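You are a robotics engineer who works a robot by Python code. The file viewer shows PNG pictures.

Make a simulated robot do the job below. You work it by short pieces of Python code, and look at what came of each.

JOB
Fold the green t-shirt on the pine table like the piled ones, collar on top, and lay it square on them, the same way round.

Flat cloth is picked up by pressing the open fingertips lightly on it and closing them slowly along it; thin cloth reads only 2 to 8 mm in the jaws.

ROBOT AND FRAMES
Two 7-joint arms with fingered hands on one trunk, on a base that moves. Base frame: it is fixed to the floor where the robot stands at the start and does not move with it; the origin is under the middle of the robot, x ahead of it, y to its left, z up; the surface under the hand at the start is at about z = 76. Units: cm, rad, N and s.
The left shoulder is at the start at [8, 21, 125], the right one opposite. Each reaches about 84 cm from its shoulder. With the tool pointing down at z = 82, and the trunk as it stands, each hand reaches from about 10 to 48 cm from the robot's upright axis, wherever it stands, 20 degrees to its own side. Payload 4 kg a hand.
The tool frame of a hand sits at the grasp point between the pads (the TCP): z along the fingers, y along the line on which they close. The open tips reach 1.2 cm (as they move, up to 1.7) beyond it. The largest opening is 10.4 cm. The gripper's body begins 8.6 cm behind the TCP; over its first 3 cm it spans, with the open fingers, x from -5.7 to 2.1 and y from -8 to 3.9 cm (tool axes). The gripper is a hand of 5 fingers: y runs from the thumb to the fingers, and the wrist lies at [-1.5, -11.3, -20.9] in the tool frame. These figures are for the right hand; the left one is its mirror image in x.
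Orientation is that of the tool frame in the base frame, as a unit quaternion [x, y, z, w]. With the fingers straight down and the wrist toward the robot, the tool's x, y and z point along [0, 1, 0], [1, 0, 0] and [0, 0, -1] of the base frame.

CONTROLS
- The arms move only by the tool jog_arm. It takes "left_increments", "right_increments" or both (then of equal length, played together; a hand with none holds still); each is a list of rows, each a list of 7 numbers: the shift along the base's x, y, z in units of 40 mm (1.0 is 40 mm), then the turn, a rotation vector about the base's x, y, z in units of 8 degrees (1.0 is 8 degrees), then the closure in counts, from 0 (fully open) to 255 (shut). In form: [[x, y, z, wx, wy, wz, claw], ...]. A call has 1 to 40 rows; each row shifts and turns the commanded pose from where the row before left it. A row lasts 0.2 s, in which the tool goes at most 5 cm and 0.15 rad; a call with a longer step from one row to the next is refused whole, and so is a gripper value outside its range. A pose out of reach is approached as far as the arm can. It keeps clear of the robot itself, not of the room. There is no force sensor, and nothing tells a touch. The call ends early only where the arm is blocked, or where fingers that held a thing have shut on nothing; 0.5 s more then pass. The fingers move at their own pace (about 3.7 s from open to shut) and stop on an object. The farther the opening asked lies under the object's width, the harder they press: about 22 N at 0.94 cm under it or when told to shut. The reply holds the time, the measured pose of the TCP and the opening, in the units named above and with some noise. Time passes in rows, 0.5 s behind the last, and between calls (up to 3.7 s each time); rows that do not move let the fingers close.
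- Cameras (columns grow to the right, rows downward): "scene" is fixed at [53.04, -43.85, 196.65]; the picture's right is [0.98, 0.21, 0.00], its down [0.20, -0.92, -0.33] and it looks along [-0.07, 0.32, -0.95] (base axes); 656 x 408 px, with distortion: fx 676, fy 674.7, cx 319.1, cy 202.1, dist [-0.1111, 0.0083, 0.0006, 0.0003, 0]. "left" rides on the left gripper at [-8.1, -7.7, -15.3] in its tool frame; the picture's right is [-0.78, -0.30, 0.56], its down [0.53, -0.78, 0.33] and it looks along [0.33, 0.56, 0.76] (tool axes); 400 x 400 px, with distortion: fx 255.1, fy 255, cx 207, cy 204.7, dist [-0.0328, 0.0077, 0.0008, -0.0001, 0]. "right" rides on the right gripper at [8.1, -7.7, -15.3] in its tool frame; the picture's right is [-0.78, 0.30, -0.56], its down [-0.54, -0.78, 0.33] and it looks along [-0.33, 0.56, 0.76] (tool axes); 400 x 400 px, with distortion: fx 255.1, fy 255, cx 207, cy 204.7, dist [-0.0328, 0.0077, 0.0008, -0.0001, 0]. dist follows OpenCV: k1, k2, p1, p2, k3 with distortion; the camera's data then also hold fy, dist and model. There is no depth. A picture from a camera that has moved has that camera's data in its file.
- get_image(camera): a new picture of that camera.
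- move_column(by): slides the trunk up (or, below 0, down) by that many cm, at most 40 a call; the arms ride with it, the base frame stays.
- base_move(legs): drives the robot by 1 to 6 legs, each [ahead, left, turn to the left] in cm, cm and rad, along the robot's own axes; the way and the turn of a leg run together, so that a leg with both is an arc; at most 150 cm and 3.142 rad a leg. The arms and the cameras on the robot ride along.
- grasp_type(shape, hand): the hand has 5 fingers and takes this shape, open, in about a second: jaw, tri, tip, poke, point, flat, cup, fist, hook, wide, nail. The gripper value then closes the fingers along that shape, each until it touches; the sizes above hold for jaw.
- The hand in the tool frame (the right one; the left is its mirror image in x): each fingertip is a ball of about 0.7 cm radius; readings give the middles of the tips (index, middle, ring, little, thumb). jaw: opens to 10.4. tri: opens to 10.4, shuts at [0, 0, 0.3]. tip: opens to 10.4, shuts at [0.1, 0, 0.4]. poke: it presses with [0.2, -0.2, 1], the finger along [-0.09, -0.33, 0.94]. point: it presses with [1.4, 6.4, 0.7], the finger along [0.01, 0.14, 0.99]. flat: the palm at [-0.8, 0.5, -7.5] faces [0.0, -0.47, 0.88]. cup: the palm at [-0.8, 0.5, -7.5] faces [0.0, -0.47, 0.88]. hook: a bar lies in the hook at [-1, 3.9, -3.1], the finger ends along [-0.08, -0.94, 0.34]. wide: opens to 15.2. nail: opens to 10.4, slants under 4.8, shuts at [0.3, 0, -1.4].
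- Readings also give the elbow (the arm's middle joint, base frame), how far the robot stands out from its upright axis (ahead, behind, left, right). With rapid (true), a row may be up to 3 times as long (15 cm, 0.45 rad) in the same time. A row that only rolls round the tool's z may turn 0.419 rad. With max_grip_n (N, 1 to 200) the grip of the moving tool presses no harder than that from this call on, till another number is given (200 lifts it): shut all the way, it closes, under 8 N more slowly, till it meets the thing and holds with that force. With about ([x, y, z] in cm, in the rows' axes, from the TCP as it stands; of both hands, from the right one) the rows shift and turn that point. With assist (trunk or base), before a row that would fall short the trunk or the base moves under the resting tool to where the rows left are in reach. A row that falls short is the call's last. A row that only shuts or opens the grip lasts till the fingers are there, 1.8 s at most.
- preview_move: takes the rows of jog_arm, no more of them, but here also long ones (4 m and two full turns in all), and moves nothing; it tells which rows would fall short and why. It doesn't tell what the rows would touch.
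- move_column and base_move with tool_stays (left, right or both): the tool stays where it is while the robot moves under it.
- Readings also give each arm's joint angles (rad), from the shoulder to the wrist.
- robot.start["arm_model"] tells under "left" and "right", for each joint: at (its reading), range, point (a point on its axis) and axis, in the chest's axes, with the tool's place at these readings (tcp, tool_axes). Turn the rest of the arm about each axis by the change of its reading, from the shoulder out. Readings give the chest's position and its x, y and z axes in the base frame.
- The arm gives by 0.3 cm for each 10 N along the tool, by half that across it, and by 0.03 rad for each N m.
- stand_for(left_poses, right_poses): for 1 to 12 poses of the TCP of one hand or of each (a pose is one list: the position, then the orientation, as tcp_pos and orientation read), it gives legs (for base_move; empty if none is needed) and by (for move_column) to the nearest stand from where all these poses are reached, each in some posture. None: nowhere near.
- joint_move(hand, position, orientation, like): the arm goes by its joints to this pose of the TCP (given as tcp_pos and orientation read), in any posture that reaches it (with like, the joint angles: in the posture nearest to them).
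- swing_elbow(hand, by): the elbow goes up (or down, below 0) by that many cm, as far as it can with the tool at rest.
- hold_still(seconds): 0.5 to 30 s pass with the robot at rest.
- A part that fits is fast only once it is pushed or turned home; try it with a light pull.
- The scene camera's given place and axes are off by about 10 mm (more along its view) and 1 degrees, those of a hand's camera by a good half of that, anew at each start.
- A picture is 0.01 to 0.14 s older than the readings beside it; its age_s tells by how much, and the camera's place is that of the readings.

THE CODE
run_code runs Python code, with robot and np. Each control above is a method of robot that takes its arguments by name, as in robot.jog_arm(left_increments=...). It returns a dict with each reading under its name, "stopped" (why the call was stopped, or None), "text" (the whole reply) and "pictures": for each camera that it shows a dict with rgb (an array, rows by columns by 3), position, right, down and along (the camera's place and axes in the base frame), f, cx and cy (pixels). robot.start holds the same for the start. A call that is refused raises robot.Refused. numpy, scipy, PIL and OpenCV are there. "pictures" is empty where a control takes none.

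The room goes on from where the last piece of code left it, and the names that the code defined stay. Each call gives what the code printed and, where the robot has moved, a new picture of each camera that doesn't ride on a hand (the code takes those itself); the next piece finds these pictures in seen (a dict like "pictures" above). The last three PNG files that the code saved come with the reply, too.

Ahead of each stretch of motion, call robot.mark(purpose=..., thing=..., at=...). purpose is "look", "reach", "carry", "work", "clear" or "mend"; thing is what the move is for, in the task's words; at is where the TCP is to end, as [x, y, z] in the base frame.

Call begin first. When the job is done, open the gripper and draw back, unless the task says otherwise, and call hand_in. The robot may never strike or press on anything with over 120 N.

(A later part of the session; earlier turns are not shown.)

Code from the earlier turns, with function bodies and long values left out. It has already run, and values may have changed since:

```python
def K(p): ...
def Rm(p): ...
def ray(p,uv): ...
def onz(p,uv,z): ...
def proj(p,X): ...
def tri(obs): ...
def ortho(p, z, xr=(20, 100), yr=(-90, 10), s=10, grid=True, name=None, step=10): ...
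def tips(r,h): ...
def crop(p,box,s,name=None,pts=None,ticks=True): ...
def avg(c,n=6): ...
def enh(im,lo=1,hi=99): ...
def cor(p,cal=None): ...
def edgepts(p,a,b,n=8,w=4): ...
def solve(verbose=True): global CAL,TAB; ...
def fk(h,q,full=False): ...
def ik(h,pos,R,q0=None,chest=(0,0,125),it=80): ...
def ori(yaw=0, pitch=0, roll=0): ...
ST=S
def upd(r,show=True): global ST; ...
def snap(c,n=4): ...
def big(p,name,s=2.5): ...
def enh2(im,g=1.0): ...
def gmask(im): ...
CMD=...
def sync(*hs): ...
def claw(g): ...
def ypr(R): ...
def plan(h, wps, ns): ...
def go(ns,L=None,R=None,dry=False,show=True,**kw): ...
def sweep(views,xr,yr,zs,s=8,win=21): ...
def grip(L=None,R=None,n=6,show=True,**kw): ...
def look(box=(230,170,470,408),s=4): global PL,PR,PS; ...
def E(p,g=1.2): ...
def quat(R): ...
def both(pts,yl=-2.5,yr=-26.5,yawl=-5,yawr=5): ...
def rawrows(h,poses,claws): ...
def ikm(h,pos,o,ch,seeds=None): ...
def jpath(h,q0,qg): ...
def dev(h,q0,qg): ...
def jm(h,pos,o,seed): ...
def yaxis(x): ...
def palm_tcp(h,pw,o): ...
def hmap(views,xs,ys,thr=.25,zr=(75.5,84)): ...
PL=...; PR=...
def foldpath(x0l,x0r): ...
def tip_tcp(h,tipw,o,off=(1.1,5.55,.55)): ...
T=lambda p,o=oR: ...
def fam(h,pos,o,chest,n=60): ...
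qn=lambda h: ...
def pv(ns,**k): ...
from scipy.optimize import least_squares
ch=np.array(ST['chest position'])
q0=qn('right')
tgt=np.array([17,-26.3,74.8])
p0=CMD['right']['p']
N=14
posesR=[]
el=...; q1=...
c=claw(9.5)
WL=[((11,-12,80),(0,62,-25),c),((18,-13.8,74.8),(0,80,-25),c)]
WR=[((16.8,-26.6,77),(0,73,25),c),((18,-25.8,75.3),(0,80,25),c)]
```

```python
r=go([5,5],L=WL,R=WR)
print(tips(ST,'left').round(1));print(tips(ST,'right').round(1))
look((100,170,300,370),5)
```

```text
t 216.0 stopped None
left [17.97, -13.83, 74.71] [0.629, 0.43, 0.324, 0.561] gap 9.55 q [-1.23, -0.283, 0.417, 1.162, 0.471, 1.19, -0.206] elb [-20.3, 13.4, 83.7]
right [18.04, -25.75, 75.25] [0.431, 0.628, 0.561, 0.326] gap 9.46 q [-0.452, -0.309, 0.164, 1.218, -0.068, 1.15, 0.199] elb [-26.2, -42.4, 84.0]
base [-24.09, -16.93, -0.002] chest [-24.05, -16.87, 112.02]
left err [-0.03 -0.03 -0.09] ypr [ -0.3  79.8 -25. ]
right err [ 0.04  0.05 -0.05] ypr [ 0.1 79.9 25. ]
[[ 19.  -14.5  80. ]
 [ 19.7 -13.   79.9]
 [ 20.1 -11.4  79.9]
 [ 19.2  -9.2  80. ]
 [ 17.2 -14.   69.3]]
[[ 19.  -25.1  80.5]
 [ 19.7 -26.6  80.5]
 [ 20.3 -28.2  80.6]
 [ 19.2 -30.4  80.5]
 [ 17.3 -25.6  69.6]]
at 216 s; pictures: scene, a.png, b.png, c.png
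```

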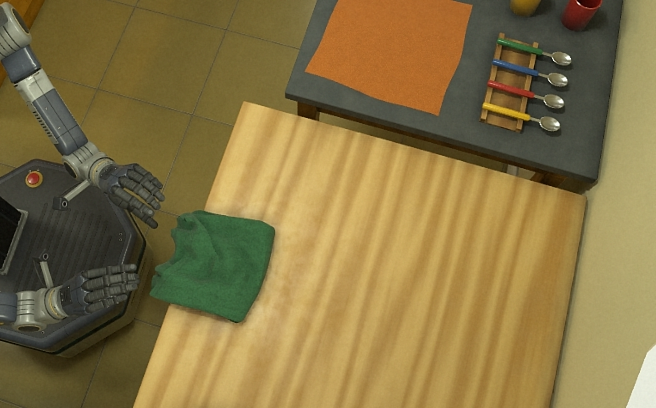

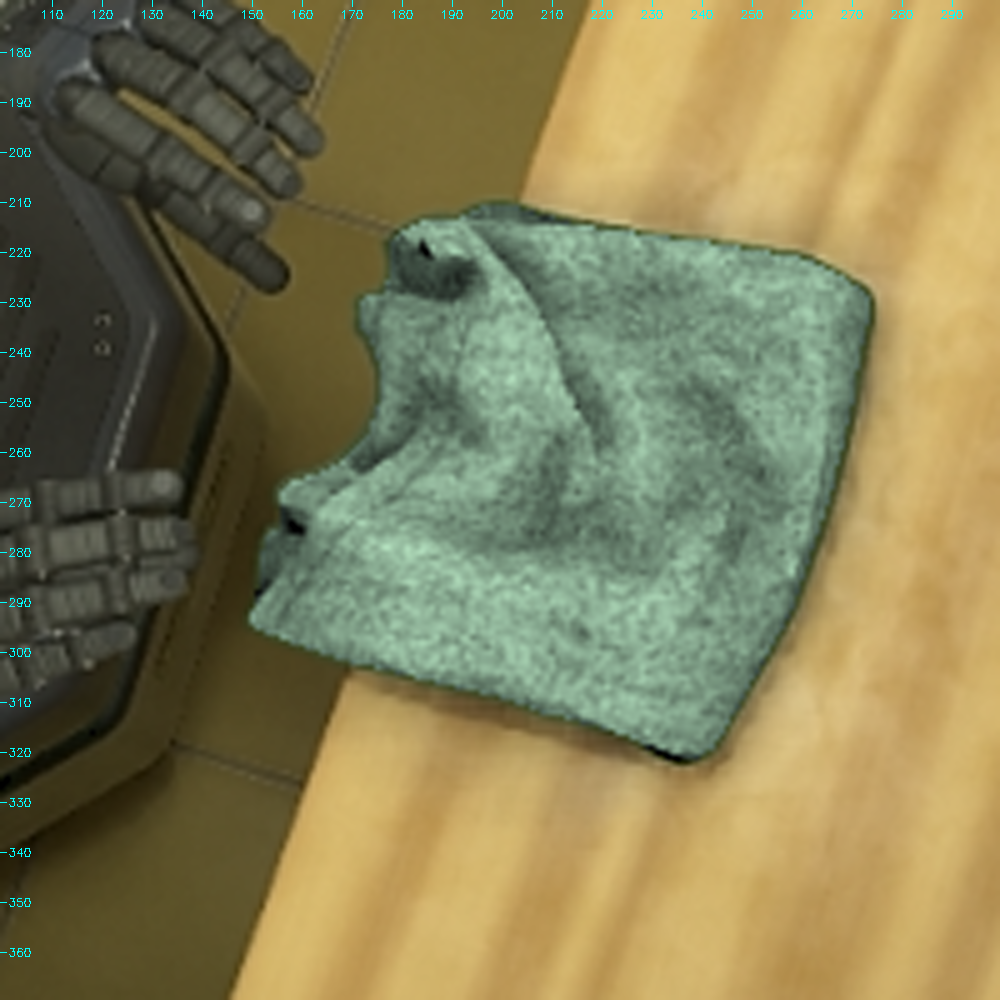

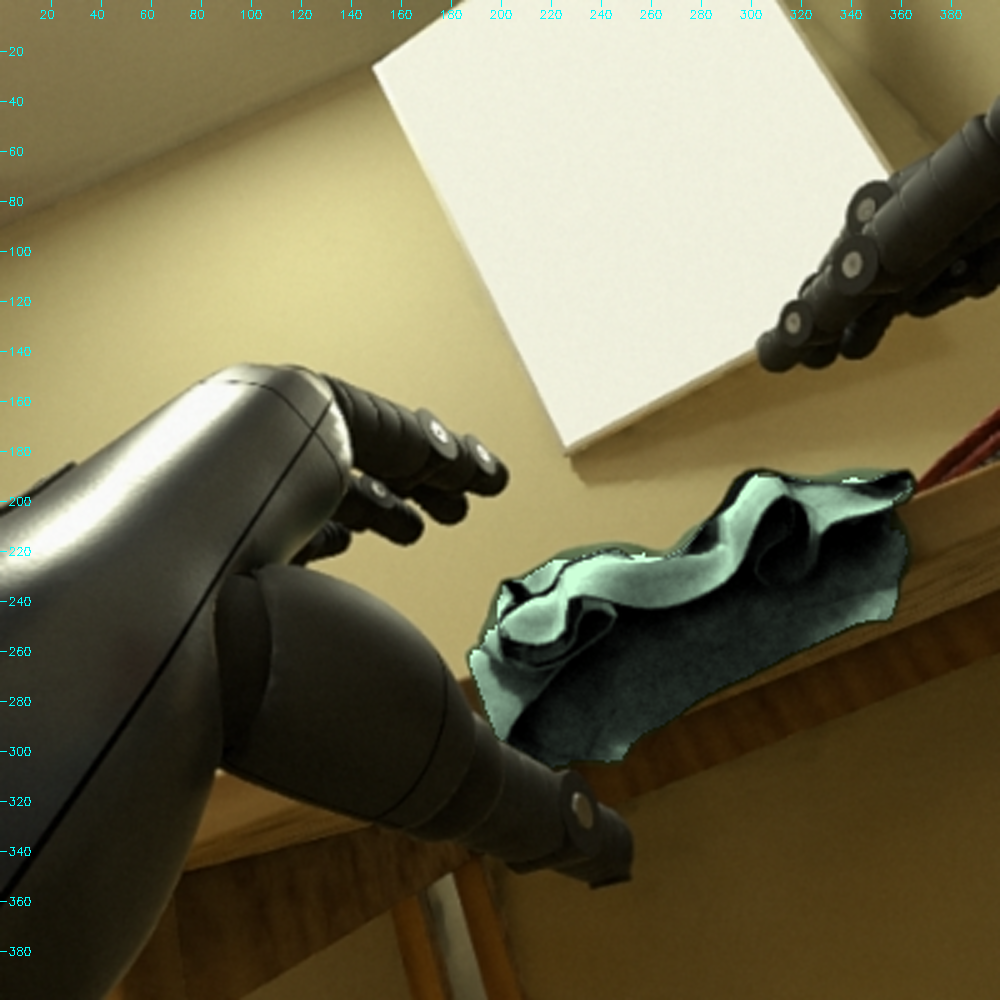

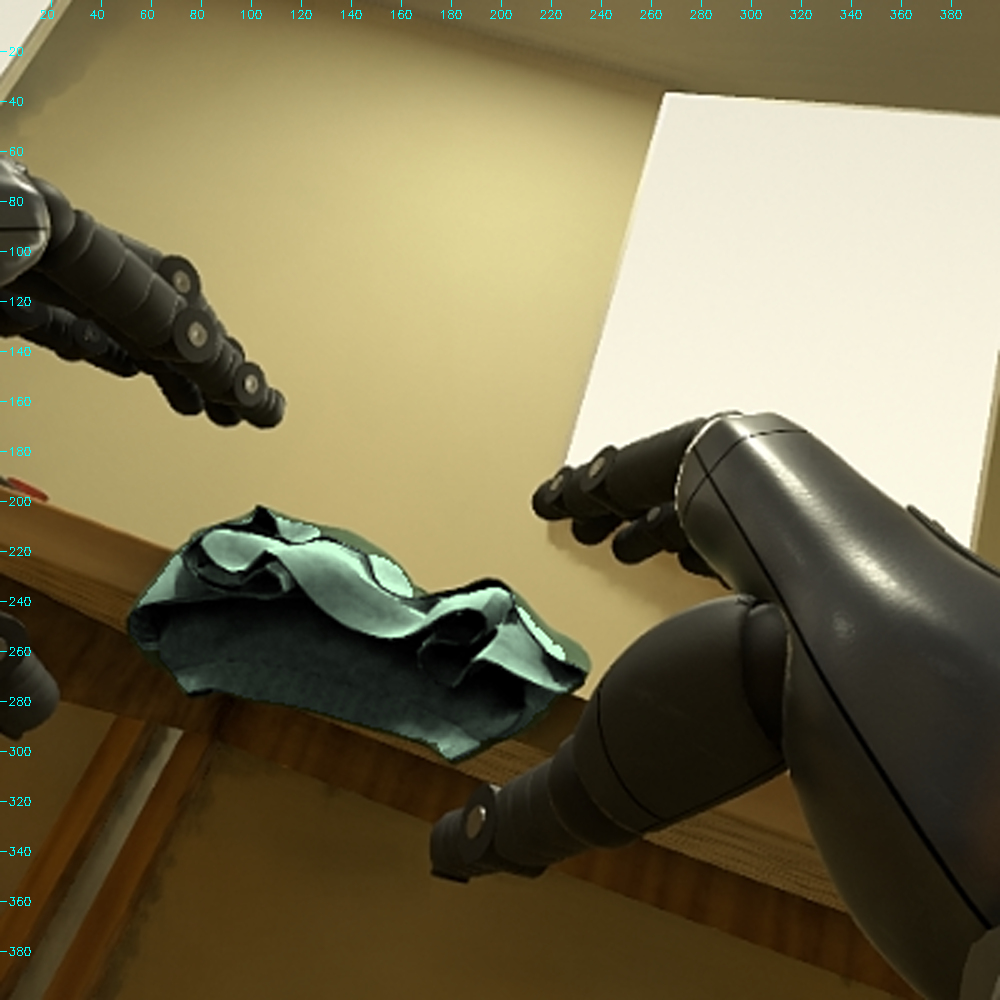

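```python
def bright(p,g=.55):
    q=dict(p);q['rgb']=(255*(p['rgb']/255.)**g).astype(np.uint8);return q
crop(bright(PL),(170,170,400,360),4.5,'b.png');crop(bright(PR),(30,180,290,380),4,'c.png')
cl,cr=cor(PL),cor(PR)
for nm,a,b in [('L tip',(249,303),(75,277)),('R tip',(356,248),(182,304)),('R hem',(366,190),(235,268)),('R sh',(363,222),(210,288))]:
    X,e=tri([(cl,a),(cr,b)]);print(nm,X.round(1),np.round(e,2))
def onx(p,uv,x):
    d=ray(p,uv);o=np.array(p['position'],float);return o+d*((x-o[0])/d[:,0])[:,None]
col=np.array([(250,v) for v in range(280,360,4)]);X=onx(cr,col,26.2)
for (u,v),x in zip(col,X): print(v,x.round(1),PR['rgb'][v,u],onz(cr,(u,v),73.3)[0].round(1))
```

```text
L tip [ 23.8 -15.4  70.9] [0.01 0.01]
R tip [ 22.6 -25.   71.8] [0.06 0.06]
R hem [ 22.3 -28.4  76.1] [0.2 0.2]
R sh [ 22.8 -26.8  73.7] [0.21 0.21]
280 [ 26.2 -30.9  76.6] [29 25 14] [ 10.7 -27.1  73.3]
284 [ 26.2 -31.   76.2] [27 22 11] [ 11.5 -27.4  73.3]
288 [ 26.2 -31.1  75.8] [28 23 12] [ 12.4 -27.7  73.3]
292 [ 26.2 -31.2  75.4] [26 22 10] [ 13.5 -28.   73.3]
296 [ 26.2 -31.3  75. ] [25 21  9] [ 14.9 -28.4  73.3]
300 [ 26.2 -31.4  74.7] [26 21  9] [ 16.4 -28.8  73.3]
304 [ 26.2 -31.5  74.3] [25 21  8] [ 18.3 -29.4  73.3]
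308 [ 26.2 -31.6  73.9] [24 20  8] [ 20.6 -30.1  73.3]
312 [ 26.2 -31.7  73.6] [23 18  8] [ 23.5 -31.   73.3]
316 [ 26.2 -31.8  73.2] [10  7  0] [ 27.4 -32.1  73.3]
320 [ 26.2 -31.9  72.8] [23 18  7] [ 32.6 -33.7  73.3]
324 [ 26.2 -32.   72.5] [22 18  6] [ 40.2 -36.   73.3]
328 [ 26.2 -32.1  72.2] [21 17  5] [ 52.  -39.6  73.3]
332 [ 26.2 -32.2  71.8] [16 11  0] [ 73.4 -46.   73.3]
336 [ 26.2 -32.3  71.5] [21 14  2] [123.4 -61.   73.3]
340 [ 26.2 -32.4  71.1] [45 26  4] [ 374.2 -136.4   73.3]
344 [ 26.2 -32.5  70.8] [48 27  4] [-373.7   88.4   73.3]
348 [ 26.2 -32.6  70.5] [52 30  5] [-125.9   13.9   73.3]
352 [ 26.2 -32.7  70.2] [52 29  5] [-76.1  -1.   73.3]
356 [ 26.2 -32.7  69.8] [51 28  4] [-54.8  -7.5  73.3]
at 216 s; pictures: b.png, c.png
```

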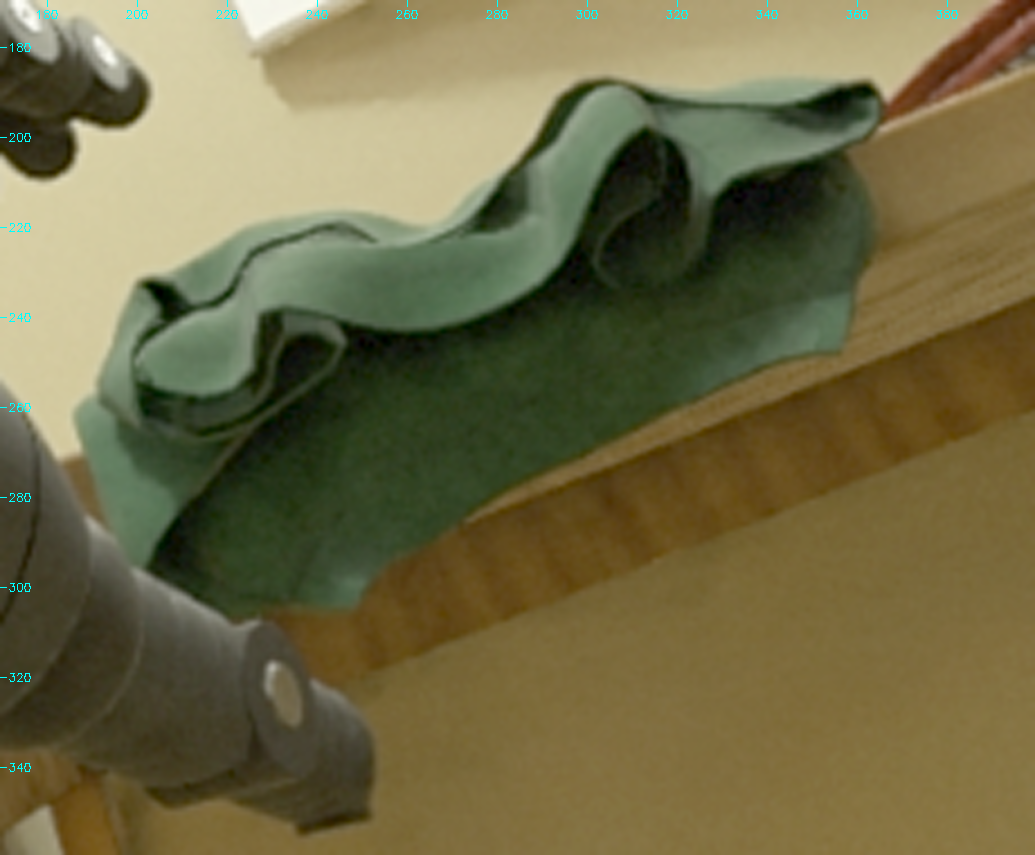

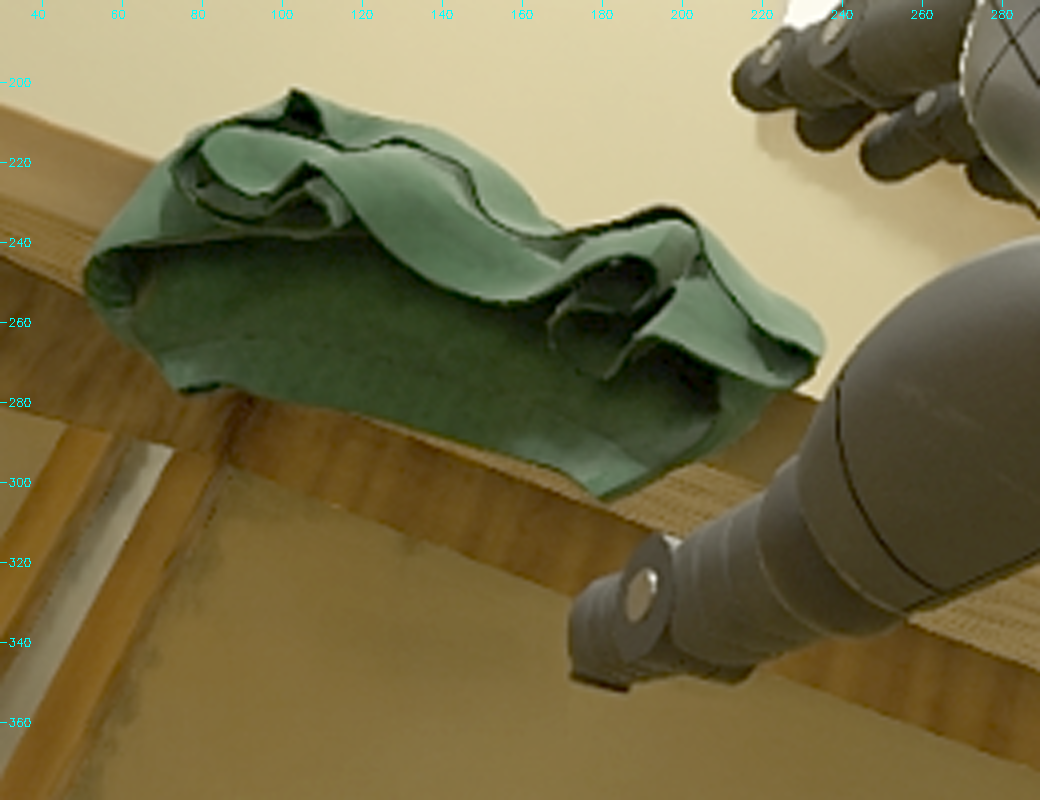

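```python
def th(h,p,g,P=80):
    o=(0,P,25 if h=='right' else -25)
    ze=np.interp(g,[0,2,5,7,9.4,10.4],[.3,.7,.9,.75,.3,.2])
    return (np.array(p,float)-ori(*o)@np.array([0,-(g/2+.85),ze]),o,max(0,claw(g)))
WL=[th('left',(26.5,-14.2,69.1),10.3),th('left',(26.0,-14.2,70.6),10),th('left',(24.8,-14.2,72.6),8.8),th('left',(24.0,-14.2,75.0),7)]
WR=[th('right',(25.3,-25.7,69.8),10.3),th('right',(25.3,-25.7,71.4),10),th('right',(24.8,-25.7,73.0),8.8),th('right',(23.8,-25.7,75.0),7)]
print(pv([5,2,3,4],L=WL,R=WR))
r=go([5,2,3,4],L=WL,R=WR)
print(tips(ST,'left').round(1));print(tips(ST,'right').round(1))
look((100,170,300,370),5)
crop(bright(PL),(130,130,400,380),4,'b.png');crop(bright(PR),(0,130,290,380),3.6,'c.png');
```

```text
left rows 14 max step 2.61 cm 0.0 deg
right rows 14 max step 2.28 cm 0.0 deg
every row is in reach
t 219.2 stopped None
left [24.07, -13.97, 79.28] [0.629, 0.43, 0.324, 0.561] gap 6.91 q [-1.293, -0.208, 0.684, 1.265, 0.318, 0.958, -0.091] elb [-19.5, 11.2, 83.0]
right [23.9, -25.99, 79.3] [0.431, 0.627, 0.56, 0.327] gap 6.95 q [-0.456, -0.202, 0.265, 1.302, -0.18, 0.974, 0.325] elb [-23.5, -40.9, 83.1]
base [-24.08, -16.93, -0.002] chest [-24.01, -16.88, 112.05]
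left err [-0.02 -0.09 -0.12] ypr [ -0.3  79.8 -25. ]
right err [ 0.01  0.03 -0.1 ] ypr [ 0.2 80.  24.6]
[[ 24.9 -14.7  83.4]
 [ 25.7 -13.2  83.2]
 [ 26.  -11.5  83.4]
 [ 25.5  -9.5  83.4]
 [ 23.6 -14.1  75.1]]
[[ 24.7 -25.2  83.4]
 [ 25.5 -26.8  83.2]
 [ 25.9 -28.5  83.2]
 [ 25.2 -30.4  83.5]
 [ 23.5 -25.9  75.2]]
at 220 s; pictures: scene, a.png, b.png, c.png
```

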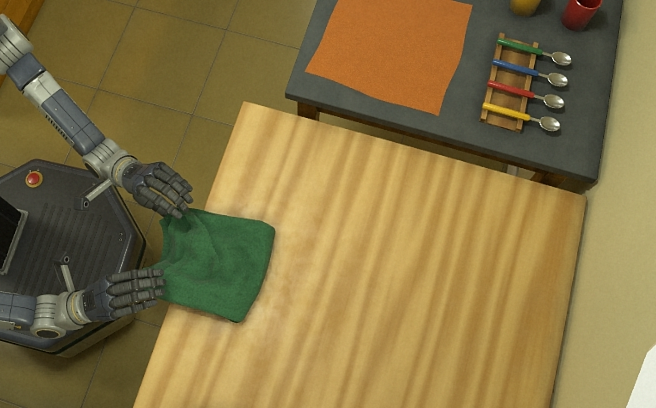

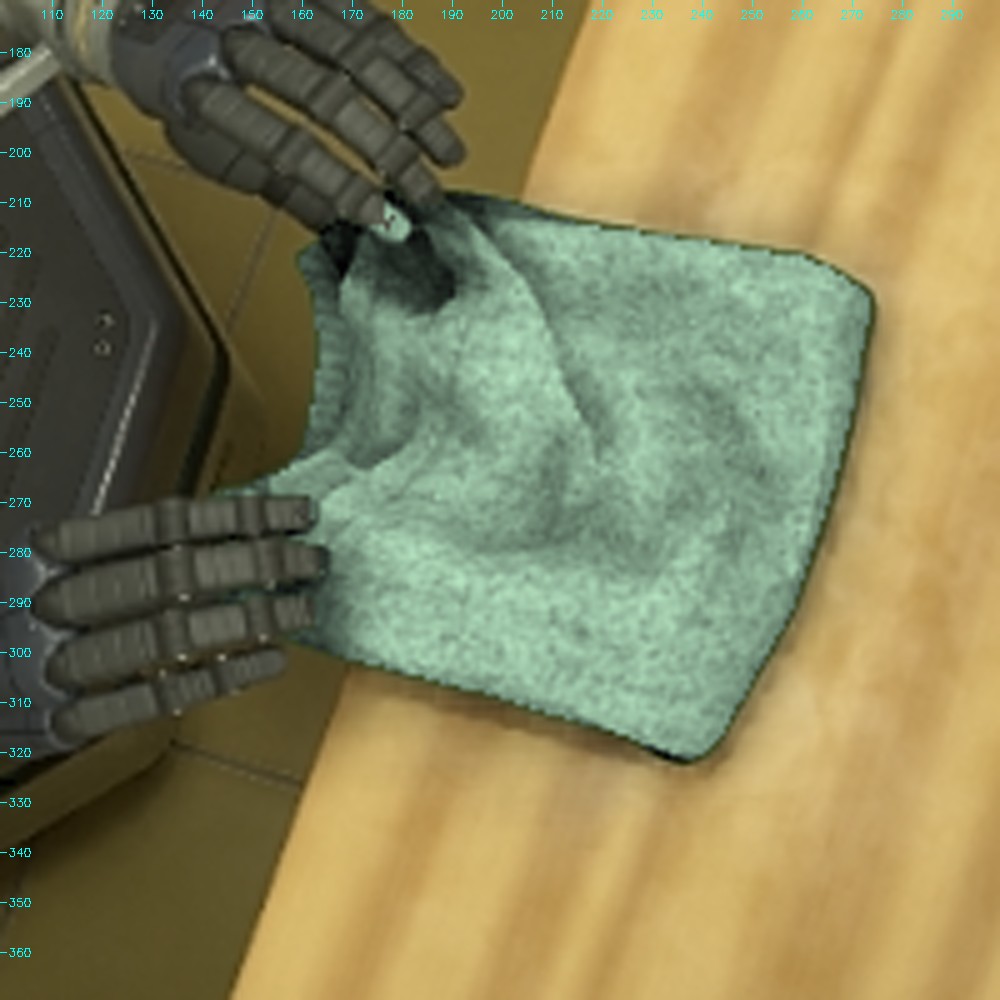

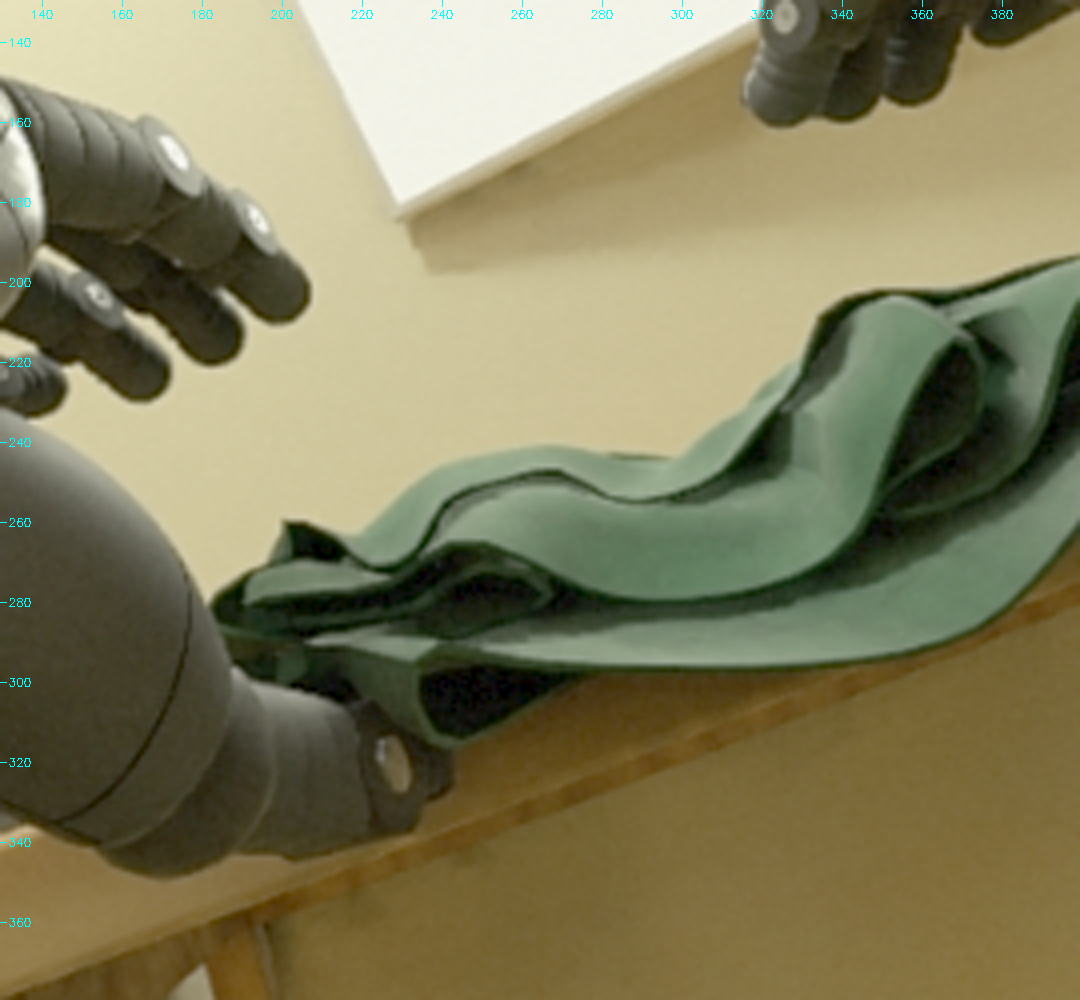

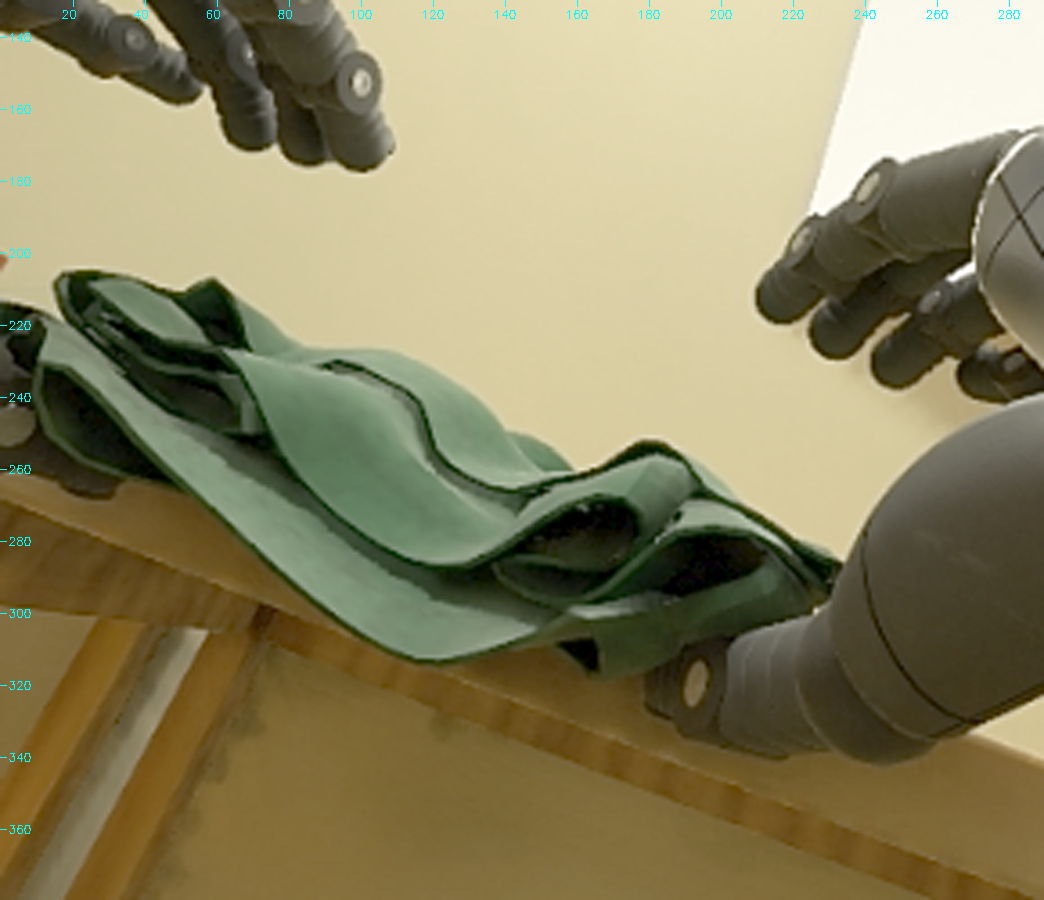

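```python
WL=[th('left',(25.6,-14.2,75.6),5),th('left',(25.6,-14.2,75.9),2.2),(np.array([25.3,-14.1,77.0]),(0,80,-25),255)]
WR=[th('right',(25.1,-25.7,75.6),5),th('right',(25.1,-25.7,75.9),2.2),(np.array([24.8,-25.8,77.0]),(0,80,25),255)]
print([w[0].round(1) for w in WL])
r=go([4,5,5],L=WL,R=WR)
print(tips(ST,'left').round(1));print(tips(ST,'right').round(1));print(ST['left_fingertips'],ST['right_fingertips'])
look((100,170,300,370),5)
crop(bright(PL),(130,100,400,350),4,'b.png');crop(bright(PR),(0,100,290,350),3.6,'c.png');
```

```text
[array([ 25.4, -13.8,  79. ]), array([ 25.3, -13.9,  77.9]), array([ 25.3, -14.1,  77. ])]
t 224.2 stopped None
left [25.31, -14.11, 76.99] [0.628, 0.43, 0.325, 0.561] gap 0.68 q [-1.309, -0.113, 0.801, 1.122, 0.166, 1.014, 0.014] elb [-18.8, 8.4, 82.4]
right [24.86, -25.86, 76.99] [0.431, 0.627, 0.561, 0.327] gap 0.79 q [-0.452, -0.136, 0.286, 1.166, -0.206, 1.049, 0.326] elb [-21.8, -40.0, 82.6]
base [-24.09, -16.93, -0.002] chest [-24.03, -16.88, 112.05]
left err [ 0.01 -0.01 -0.01] ypr [ -0.1  79.9 -25. ]
right err [ 0.06 -0.06 -0.01] ypr [-0.1 80.  25.1]
[[ 25.5 -14.9  77.9]
 [ 26.4 -13.1  77.9]
 [ 26.7 -11.6  77.3]
 [ 26.2  -9.7  77.4]
 [ 25.2 -14.3  76.3]]
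[[ 25.1 -25.1  77.9]
 [ 25.7 -26.7  78.1]
 [ 26.3 -28.4  77.5]
 [ 25.7 -30.3  77.7]
 [ 24.7 -25.7  76.3]]
[[-0.73, 0.96, 0.41], [1.24, 1.09, 0.38], [2.81, 0.58, 0.11], [4.31, 0.6, -1.19], [-0.13, -0.74, 0.11]] [[0.67, 0.95, 0.38], [-1.04, 1.25, 0.22], [-2.9, 0.77, 0.14], [-4.32, 0.84, -1.18], [0.19, -0.74, 0.07]]
at 225 s; pictures: scene, a.png, b.png, c.png
```

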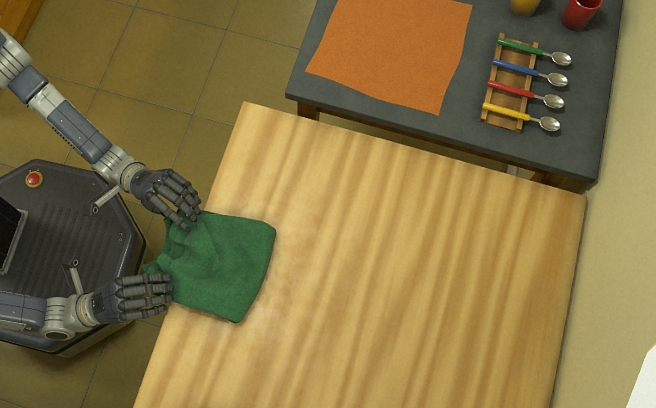

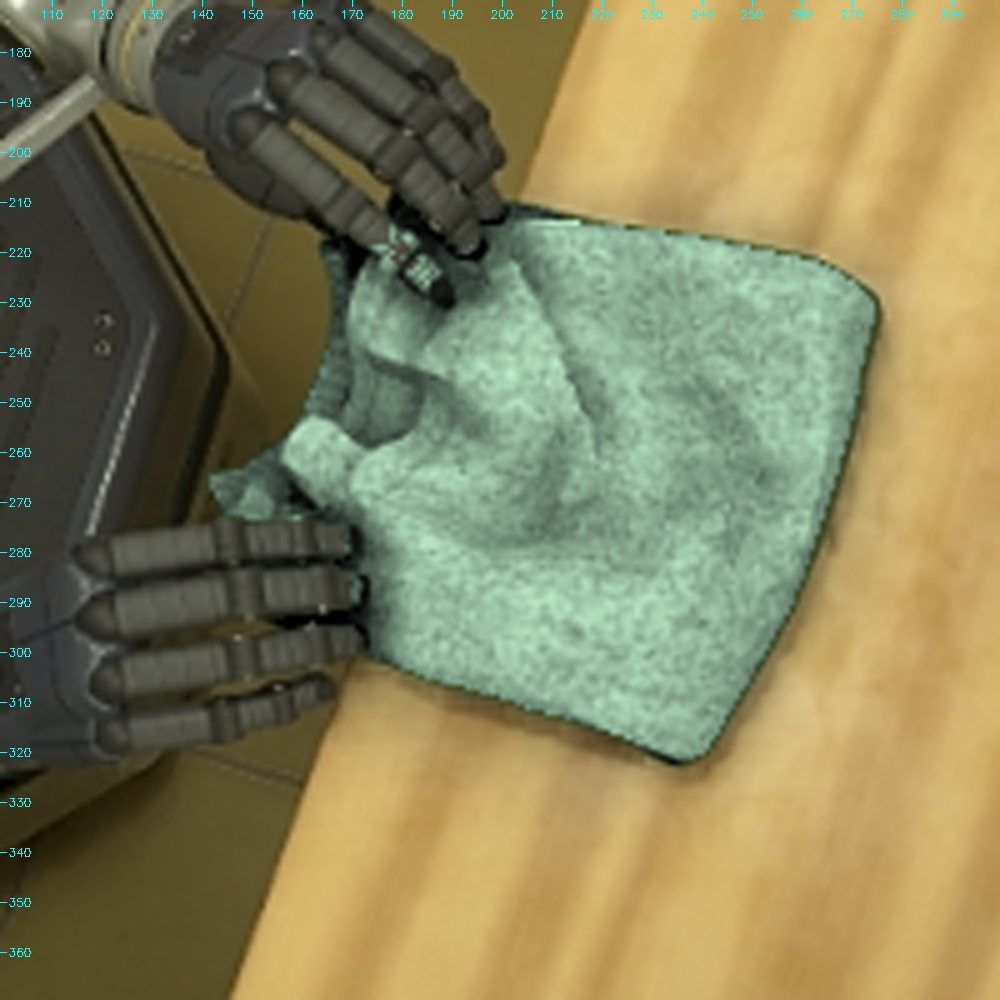

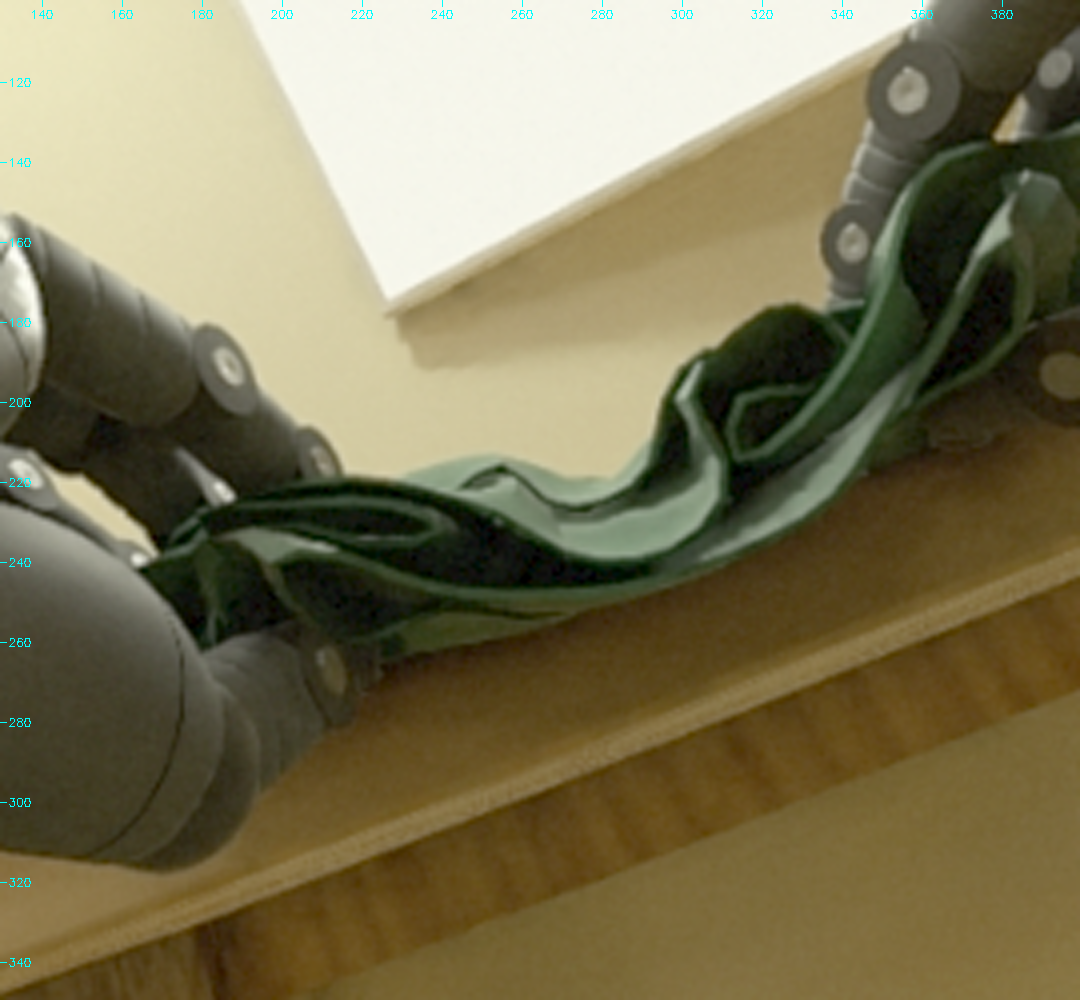

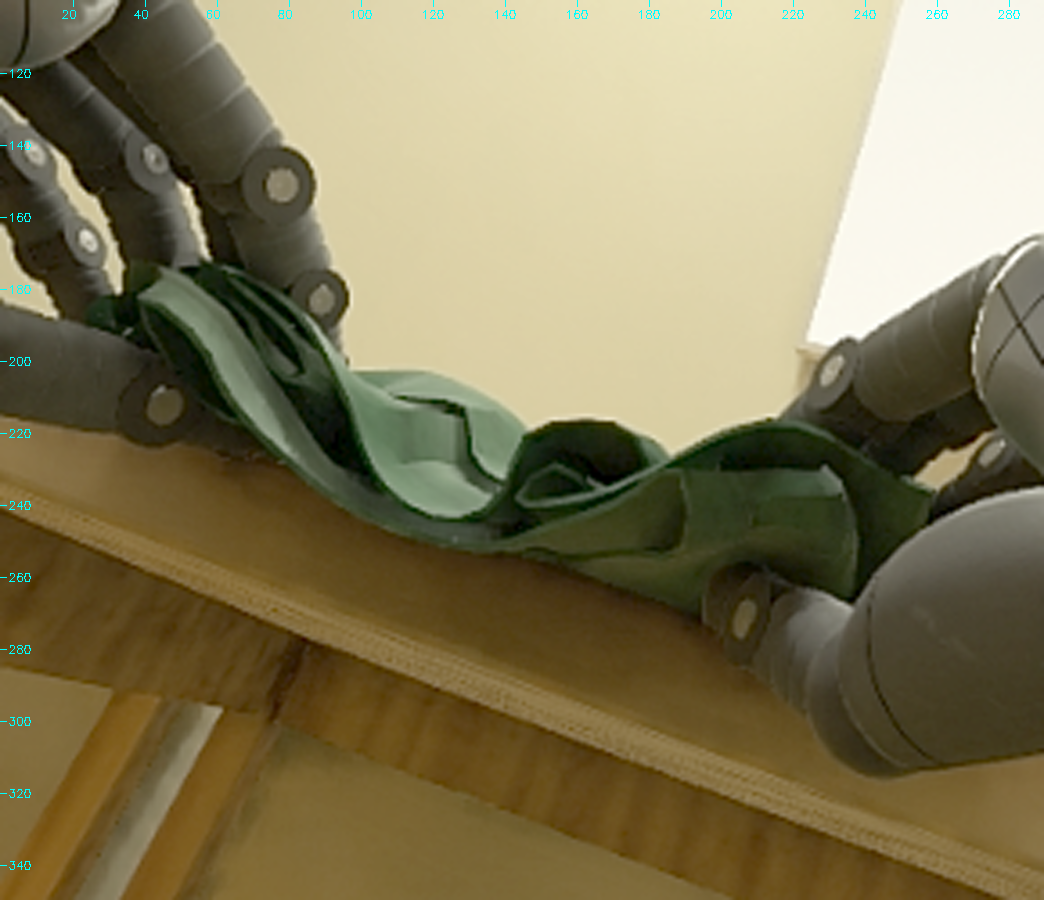

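```python
def both(pts,yc=-19.98,hw=5.85,dx=0.25,c=255):
    return dict(L=[(np.array([x+dx,yc+hw,z]),(0,p,-25),c) for x,z,p in pts],R=[(np.array([x-dx,yc-hw,z]),(0,p,25),c) for x,z,p in pts])
for first in ([(25.5,82,58),(24,88,25)],[(27,82,58),(28,88,25)]):
    print(pv([5,6,5,3,6,6,5],**both(first+[(16.5,86,5),(18,82,-5),(25,77,-25),(30.8,69,-40),(37.5,69.5,-22)])))
```

```text
left rows 36 max step 2.16 cm 5.86 deg
right rows 36 max step 2.16 cm 5.86 deg
every row is in reach
left rows 36 max step 3.43 cm 5.86 deg
right rows 36 max step 3.43 cm 5.86 deg
every row is in reach
at 225 s; pictures: scene
```

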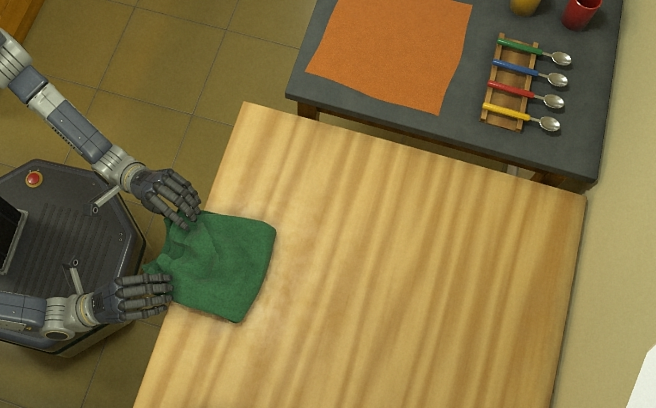

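```python
robot.mark(purpose='carry',thing='green t-shirt: lift the folded packet by its collar end',at=[25.5,-20,88])
r=go([5,6],**both([(25.6,82,60),(25.3,88,30)],hw=5.95))
print(ST['left_fingertips'],ST['right_fingertips'])
look((100,170,300,370),5)
```

```text
t 228.5 stopped None
left [25.56, -14.1, 87.9] [0.706, 0.628, 0.031, 0.326] gap 0.29 q [0.112, 0.021, -0.459, 2.054, 0.026, -0.833, 0.384] elb [-17.4, 4.9, 82.0]
right [25.08, -25.95, 87.91] [0.628, 0.706, 0.326, 0.03] gap 0.35 q [-1.709, -0.469, 1.346, 2.11, 0.185, -0.745, 0.702] elb [-16.2, -52.0, 85.5]
base [-24.08, -16.93, -0.002] chest [-23.97, -16.92, 111.99]
left err [ 0.01 -0.07 -0.1 ] ypr [  0.1  29.9 -25. ]
right err [ 0.03 -0.02 -0.09] ypr [-0.1 29.9 25. ]
[[-0.09, 0.94, 0.39], [1.25, 0.92, 0.39], [2.77, 0.16, -0.08], [4.39, 0.45, -1.17], [0.03, -0.8, 0.21]] [[0.87, 0.8, 0.4], [-1.19, 1.09, 0.41], [-2.65, 0.44, 0.05], [-4.17, 0.46, -1.22], [0.07, -0.81, 0.23]]
at 229 s; pictures: scene, a.png, b.png, c.png
```

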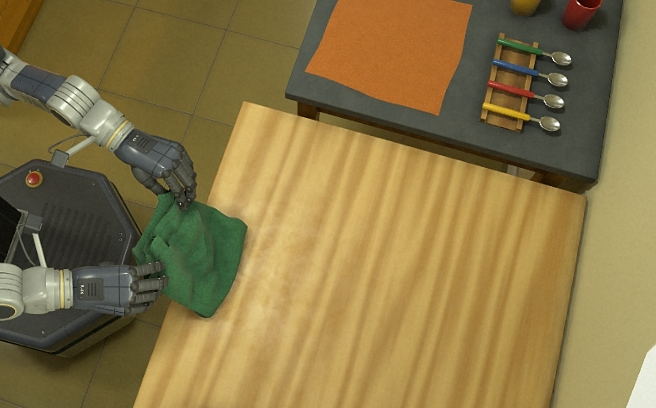

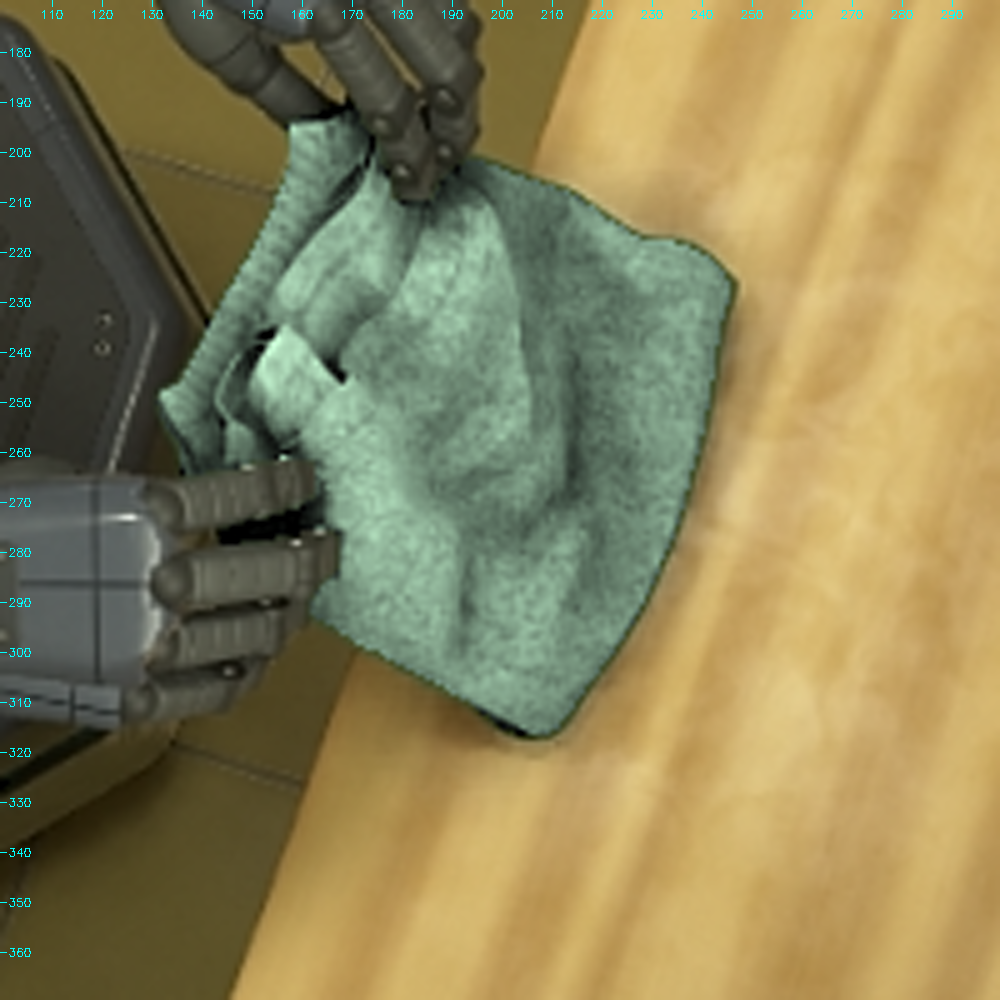

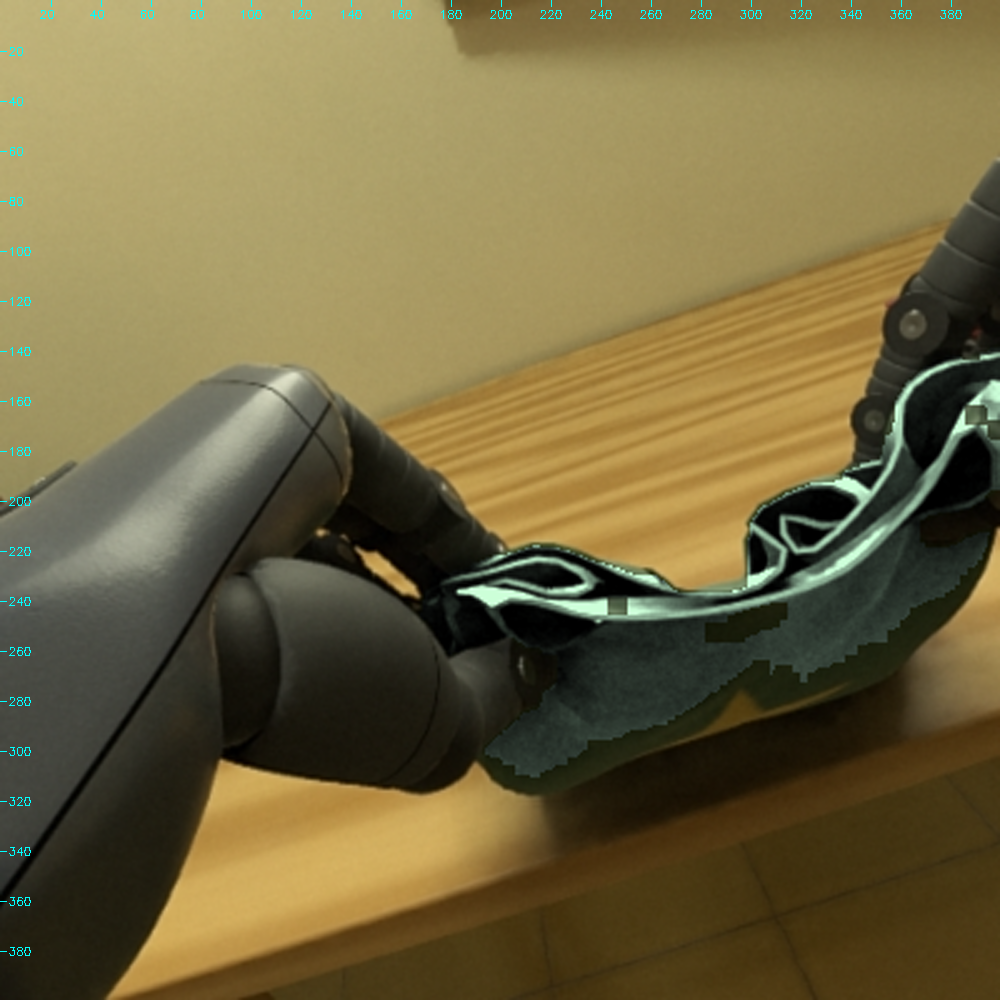

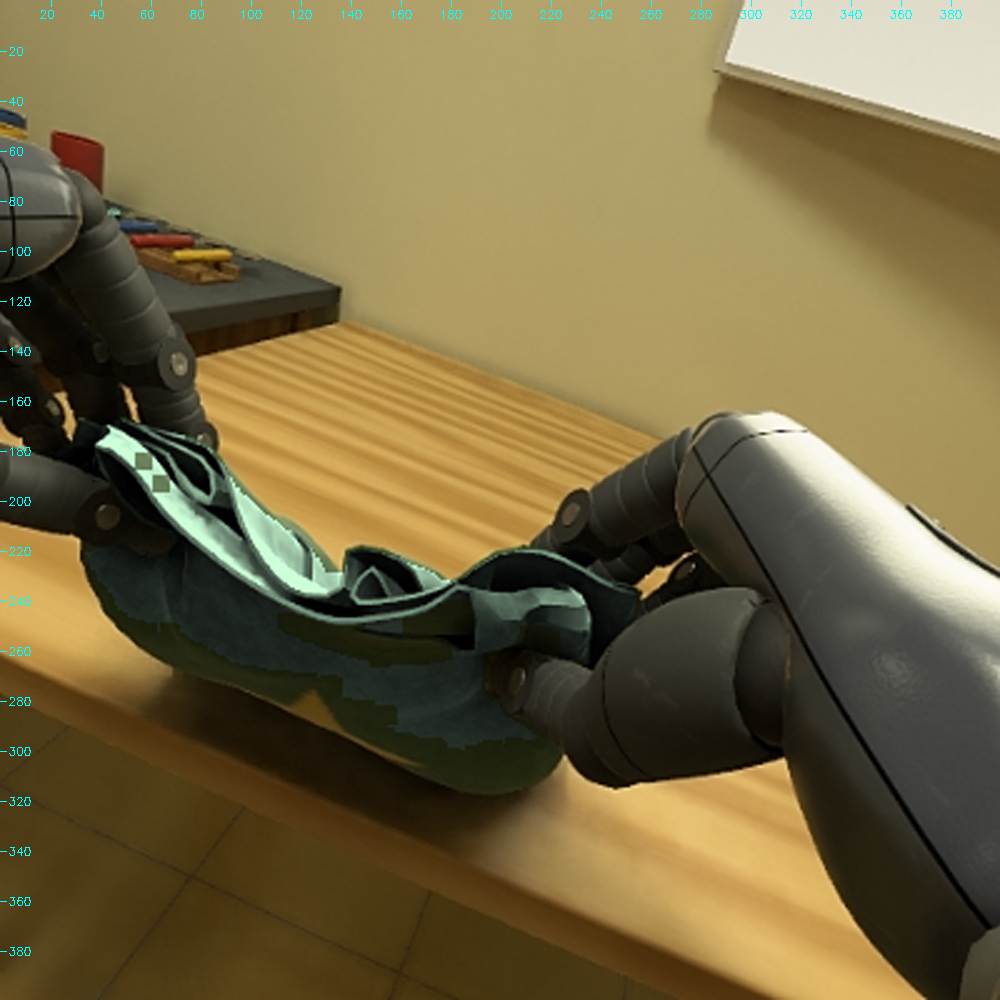

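```python
robot.mark(purpose='carry',thing='green t-shirt: lift the packet clear',at=[25.3,-20,103])
r=upd(robot.move_column(by=15));print(r['stopped'])
for h in ('left','right'): CMD[h]['p']=CMD[h]['p']+[0,0,15]
print(ST['stands out'])
look((80,150,300,370),4.5)
crop(bright(PL),(0,0,400,400),2.5,'b.png');crop(bright(PR),(0,0,400,400),2.5,'c.png');
```

```text
t 231.3 stopped None
left [25.61, -14.07, 102.83] [0.706, 0.627, 0.031, 0.326] gap 0.29 q [0.147, 0.021, -0.49, 2.053, 0.03, -0.833, 0.38] elb [-17.4, 4.9, 96.9]
right [25.17, -26.01, 102.81] [0.628, 0.706, 0.326, 0.03] gap 0.33 q [-1.709, -0.471, 1.346, 2.107, 0.183, -0.742, 0.703] elb [-16.2, -52.0, 100.4]
base [-24.09, -16.93, -0.002] chest [-23.93, -16.93, 126.96]
None
[53.0, 27.0, 28.0, 42.0]
at 232 s; pictures: scene, a.png, b.png, c.png
```

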